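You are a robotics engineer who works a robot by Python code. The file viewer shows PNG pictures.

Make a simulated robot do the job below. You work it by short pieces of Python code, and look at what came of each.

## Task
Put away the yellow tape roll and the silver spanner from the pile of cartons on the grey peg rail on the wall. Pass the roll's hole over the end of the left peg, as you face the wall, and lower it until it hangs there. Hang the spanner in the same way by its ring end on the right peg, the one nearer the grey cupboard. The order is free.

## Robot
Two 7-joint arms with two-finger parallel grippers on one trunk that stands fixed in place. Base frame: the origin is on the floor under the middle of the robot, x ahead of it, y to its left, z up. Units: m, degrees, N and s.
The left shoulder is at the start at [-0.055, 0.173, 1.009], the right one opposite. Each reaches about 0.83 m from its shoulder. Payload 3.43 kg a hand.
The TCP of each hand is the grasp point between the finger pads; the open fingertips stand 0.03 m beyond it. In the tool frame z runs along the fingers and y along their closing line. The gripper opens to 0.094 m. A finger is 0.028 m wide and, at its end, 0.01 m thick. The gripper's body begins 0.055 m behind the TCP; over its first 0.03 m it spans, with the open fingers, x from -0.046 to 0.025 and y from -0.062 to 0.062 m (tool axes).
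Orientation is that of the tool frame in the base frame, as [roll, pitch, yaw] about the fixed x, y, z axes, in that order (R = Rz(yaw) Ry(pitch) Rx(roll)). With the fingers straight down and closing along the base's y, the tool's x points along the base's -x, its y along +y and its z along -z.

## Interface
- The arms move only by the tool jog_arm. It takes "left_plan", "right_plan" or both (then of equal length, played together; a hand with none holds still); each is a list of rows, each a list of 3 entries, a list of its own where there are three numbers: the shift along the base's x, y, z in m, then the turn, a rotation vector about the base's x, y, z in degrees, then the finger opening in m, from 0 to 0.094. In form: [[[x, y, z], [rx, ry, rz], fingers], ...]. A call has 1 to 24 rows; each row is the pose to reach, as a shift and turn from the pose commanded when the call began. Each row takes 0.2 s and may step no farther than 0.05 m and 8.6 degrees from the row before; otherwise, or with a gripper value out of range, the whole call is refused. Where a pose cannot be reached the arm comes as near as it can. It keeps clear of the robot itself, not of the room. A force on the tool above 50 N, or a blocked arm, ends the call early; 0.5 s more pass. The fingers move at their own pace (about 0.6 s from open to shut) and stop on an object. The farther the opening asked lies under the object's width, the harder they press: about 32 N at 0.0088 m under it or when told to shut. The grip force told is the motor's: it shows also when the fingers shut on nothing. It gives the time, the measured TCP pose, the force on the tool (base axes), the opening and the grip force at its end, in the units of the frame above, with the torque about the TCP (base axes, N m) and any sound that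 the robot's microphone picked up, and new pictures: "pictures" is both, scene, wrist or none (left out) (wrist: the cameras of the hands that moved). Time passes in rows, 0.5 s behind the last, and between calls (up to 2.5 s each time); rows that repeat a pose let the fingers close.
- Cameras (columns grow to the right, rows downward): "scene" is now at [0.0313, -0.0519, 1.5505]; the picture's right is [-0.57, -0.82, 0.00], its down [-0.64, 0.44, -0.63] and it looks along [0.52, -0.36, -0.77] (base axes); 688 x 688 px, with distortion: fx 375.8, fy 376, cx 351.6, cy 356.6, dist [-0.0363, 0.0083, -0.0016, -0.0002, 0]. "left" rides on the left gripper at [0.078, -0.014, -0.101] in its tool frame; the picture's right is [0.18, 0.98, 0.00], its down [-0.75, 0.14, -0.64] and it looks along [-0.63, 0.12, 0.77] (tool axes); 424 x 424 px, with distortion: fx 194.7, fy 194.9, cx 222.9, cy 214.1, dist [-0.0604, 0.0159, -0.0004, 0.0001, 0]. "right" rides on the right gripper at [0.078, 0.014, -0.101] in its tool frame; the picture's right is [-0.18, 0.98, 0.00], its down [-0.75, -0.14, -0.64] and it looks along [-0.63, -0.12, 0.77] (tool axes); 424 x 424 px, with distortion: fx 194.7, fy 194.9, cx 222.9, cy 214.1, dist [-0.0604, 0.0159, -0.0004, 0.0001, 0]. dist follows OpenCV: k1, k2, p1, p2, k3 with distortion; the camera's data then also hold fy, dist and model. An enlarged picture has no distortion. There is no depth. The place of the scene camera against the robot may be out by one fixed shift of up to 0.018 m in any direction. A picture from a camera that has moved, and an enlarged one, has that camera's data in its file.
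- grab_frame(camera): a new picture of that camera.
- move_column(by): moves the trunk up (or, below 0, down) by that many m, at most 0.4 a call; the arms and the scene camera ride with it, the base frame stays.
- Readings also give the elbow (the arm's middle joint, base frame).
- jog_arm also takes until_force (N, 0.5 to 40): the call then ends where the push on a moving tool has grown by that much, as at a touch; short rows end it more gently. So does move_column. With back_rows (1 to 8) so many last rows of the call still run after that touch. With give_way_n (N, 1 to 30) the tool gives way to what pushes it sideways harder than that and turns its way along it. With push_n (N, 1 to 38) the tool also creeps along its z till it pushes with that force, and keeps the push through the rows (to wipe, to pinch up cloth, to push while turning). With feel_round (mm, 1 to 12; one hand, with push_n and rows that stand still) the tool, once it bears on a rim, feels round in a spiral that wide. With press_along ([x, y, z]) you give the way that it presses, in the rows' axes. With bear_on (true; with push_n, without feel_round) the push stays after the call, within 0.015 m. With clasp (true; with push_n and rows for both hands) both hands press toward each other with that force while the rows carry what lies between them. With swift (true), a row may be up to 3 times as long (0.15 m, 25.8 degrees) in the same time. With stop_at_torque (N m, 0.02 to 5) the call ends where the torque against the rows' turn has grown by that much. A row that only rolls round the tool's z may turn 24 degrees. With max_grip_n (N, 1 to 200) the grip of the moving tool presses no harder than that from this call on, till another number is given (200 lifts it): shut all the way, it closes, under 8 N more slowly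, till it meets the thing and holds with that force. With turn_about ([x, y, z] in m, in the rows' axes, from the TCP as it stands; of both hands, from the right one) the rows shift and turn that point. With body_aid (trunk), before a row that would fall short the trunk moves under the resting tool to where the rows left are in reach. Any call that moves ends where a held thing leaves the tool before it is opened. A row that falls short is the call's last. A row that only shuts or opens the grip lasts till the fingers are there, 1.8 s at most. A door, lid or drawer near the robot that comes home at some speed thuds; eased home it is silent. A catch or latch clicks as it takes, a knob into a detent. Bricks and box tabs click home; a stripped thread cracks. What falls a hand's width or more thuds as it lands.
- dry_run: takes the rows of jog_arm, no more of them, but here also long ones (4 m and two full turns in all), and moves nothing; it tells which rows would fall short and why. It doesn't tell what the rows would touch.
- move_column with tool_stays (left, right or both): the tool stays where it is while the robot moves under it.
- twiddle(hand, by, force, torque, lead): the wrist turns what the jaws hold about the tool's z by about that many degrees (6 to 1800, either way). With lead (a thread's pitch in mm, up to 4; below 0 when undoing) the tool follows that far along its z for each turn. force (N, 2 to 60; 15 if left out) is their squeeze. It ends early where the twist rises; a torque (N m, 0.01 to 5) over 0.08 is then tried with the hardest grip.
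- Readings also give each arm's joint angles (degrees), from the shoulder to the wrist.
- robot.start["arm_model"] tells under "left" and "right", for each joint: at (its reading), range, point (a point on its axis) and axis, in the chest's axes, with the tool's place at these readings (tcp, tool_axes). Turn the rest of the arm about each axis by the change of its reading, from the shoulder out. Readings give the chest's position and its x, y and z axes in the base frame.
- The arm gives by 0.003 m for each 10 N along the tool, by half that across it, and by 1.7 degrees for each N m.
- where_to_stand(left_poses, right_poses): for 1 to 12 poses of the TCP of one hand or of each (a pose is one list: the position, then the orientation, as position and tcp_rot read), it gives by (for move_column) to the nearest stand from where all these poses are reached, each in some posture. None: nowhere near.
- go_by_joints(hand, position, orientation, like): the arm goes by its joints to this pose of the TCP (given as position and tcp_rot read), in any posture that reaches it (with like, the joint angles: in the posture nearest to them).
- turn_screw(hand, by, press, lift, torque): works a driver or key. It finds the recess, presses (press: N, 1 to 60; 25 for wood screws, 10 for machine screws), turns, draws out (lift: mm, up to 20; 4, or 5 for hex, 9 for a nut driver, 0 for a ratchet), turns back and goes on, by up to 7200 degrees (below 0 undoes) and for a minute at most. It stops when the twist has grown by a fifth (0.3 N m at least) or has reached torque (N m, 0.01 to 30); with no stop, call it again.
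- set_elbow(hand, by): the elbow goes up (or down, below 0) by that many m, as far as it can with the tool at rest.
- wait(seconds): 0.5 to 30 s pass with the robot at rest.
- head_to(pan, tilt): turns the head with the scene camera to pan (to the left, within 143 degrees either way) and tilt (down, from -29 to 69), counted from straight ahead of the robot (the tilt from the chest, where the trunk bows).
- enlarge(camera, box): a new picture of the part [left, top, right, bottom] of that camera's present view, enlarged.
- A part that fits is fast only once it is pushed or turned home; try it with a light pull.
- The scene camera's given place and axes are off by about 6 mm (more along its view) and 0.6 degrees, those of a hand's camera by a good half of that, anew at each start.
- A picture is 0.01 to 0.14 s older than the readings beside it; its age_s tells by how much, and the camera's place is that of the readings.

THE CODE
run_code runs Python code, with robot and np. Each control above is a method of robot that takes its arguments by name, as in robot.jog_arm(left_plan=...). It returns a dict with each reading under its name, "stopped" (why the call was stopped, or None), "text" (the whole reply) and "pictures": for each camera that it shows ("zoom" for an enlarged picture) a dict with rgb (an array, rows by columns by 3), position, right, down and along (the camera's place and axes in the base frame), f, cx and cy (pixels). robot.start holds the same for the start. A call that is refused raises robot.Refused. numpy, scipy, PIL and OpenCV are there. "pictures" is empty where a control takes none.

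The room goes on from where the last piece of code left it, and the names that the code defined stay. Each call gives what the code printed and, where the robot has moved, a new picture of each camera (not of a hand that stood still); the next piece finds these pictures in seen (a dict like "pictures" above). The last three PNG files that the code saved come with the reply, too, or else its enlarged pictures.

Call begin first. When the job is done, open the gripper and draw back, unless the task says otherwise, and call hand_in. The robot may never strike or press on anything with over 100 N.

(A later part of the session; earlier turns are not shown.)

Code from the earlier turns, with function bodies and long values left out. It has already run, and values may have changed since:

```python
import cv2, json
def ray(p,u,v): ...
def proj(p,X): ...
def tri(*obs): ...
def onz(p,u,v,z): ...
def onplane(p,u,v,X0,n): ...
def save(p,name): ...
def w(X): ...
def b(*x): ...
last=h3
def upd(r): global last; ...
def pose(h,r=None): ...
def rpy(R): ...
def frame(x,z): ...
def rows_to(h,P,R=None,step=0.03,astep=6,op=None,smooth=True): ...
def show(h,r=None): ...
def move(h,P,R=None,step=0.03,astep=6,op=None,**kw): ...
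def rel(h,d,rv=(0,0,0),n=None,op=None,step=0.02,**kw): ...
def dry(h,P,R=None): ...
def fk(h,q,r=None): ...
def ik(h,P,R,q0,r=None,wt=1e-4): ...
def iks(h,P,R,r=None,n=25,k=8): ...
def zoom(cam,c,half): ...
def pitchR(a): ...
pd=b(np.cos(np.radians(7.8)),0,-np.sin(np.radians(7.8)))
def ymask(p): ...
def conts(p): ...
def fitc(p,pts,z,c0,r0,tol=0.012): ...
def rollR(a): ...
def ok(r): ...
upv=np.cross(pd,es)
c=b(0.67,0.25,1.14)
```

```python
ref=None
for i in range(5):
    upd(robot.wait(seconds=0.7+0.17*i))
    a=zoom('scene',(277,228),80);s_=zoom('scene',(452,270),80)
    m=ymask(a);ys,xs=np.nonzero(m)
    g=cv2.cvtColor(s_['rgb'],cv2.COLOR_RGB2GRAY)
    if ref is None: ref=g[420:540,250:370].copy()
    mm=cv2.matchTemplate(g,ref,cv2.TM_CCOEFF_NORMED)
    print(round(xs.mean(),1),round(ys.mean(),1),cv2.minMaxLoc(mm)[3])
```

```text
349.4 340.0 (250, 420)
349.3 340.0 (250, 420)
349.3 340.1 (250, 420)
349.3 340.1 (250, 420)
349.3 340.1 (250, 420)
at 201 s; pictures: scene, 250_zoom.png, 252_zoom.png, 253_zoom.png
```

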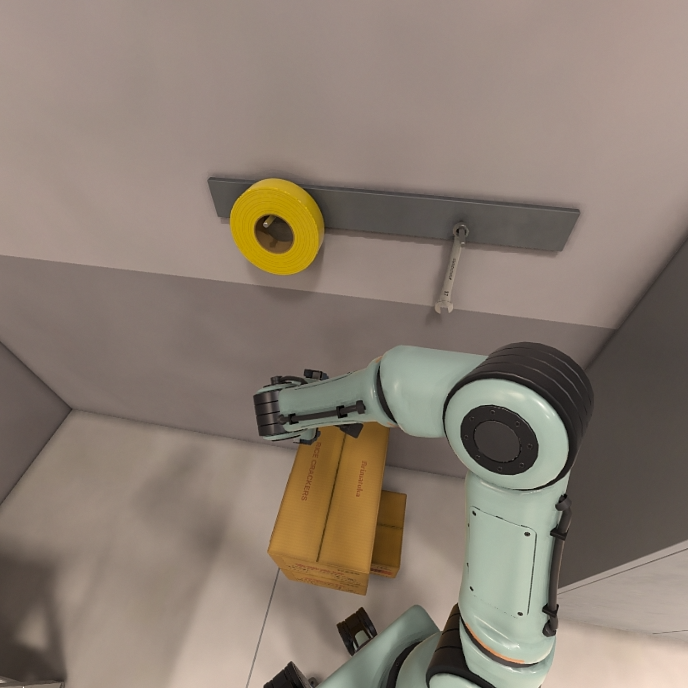

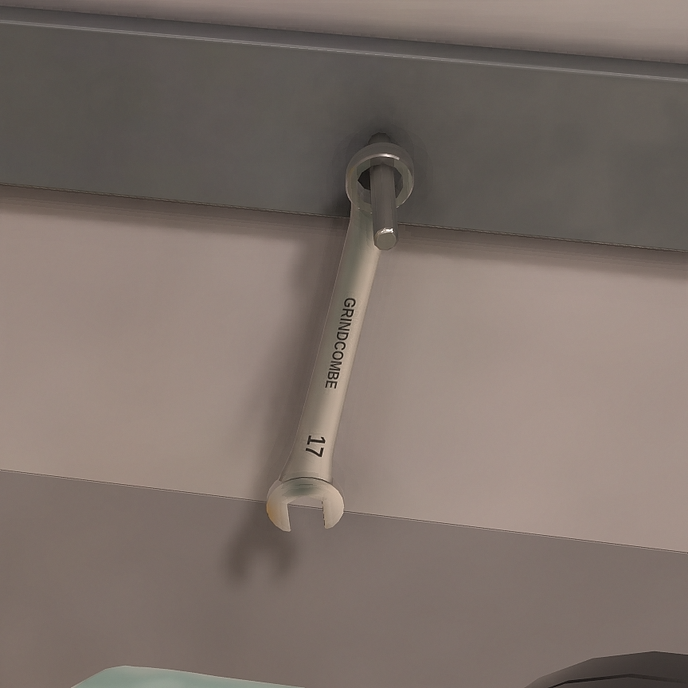

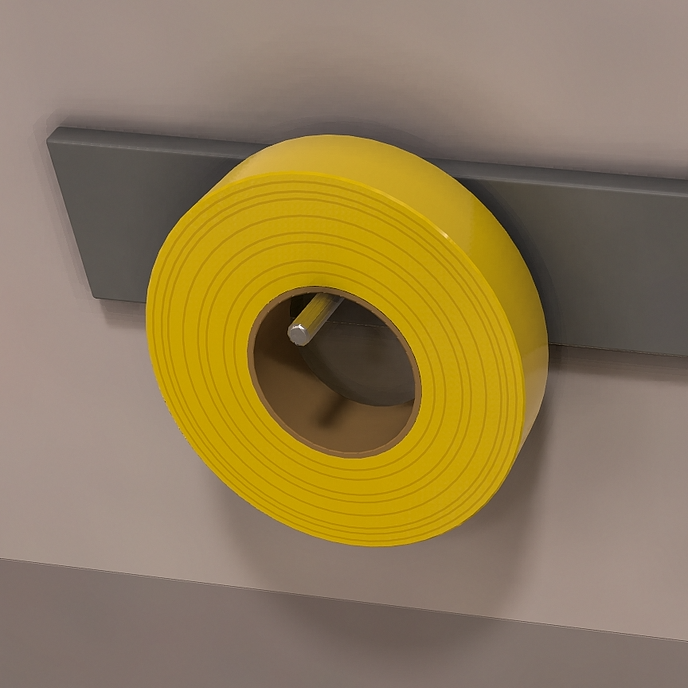

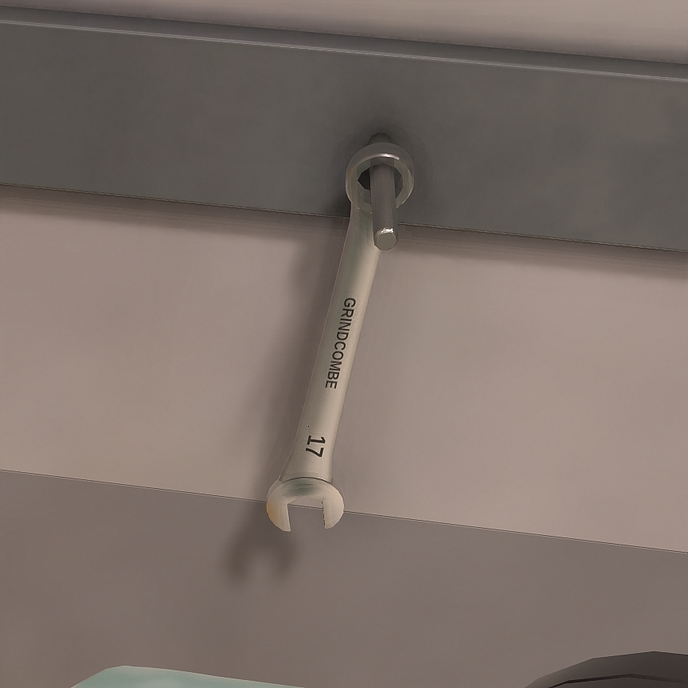

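Request:
hand_in()

```text
Handed in.
```

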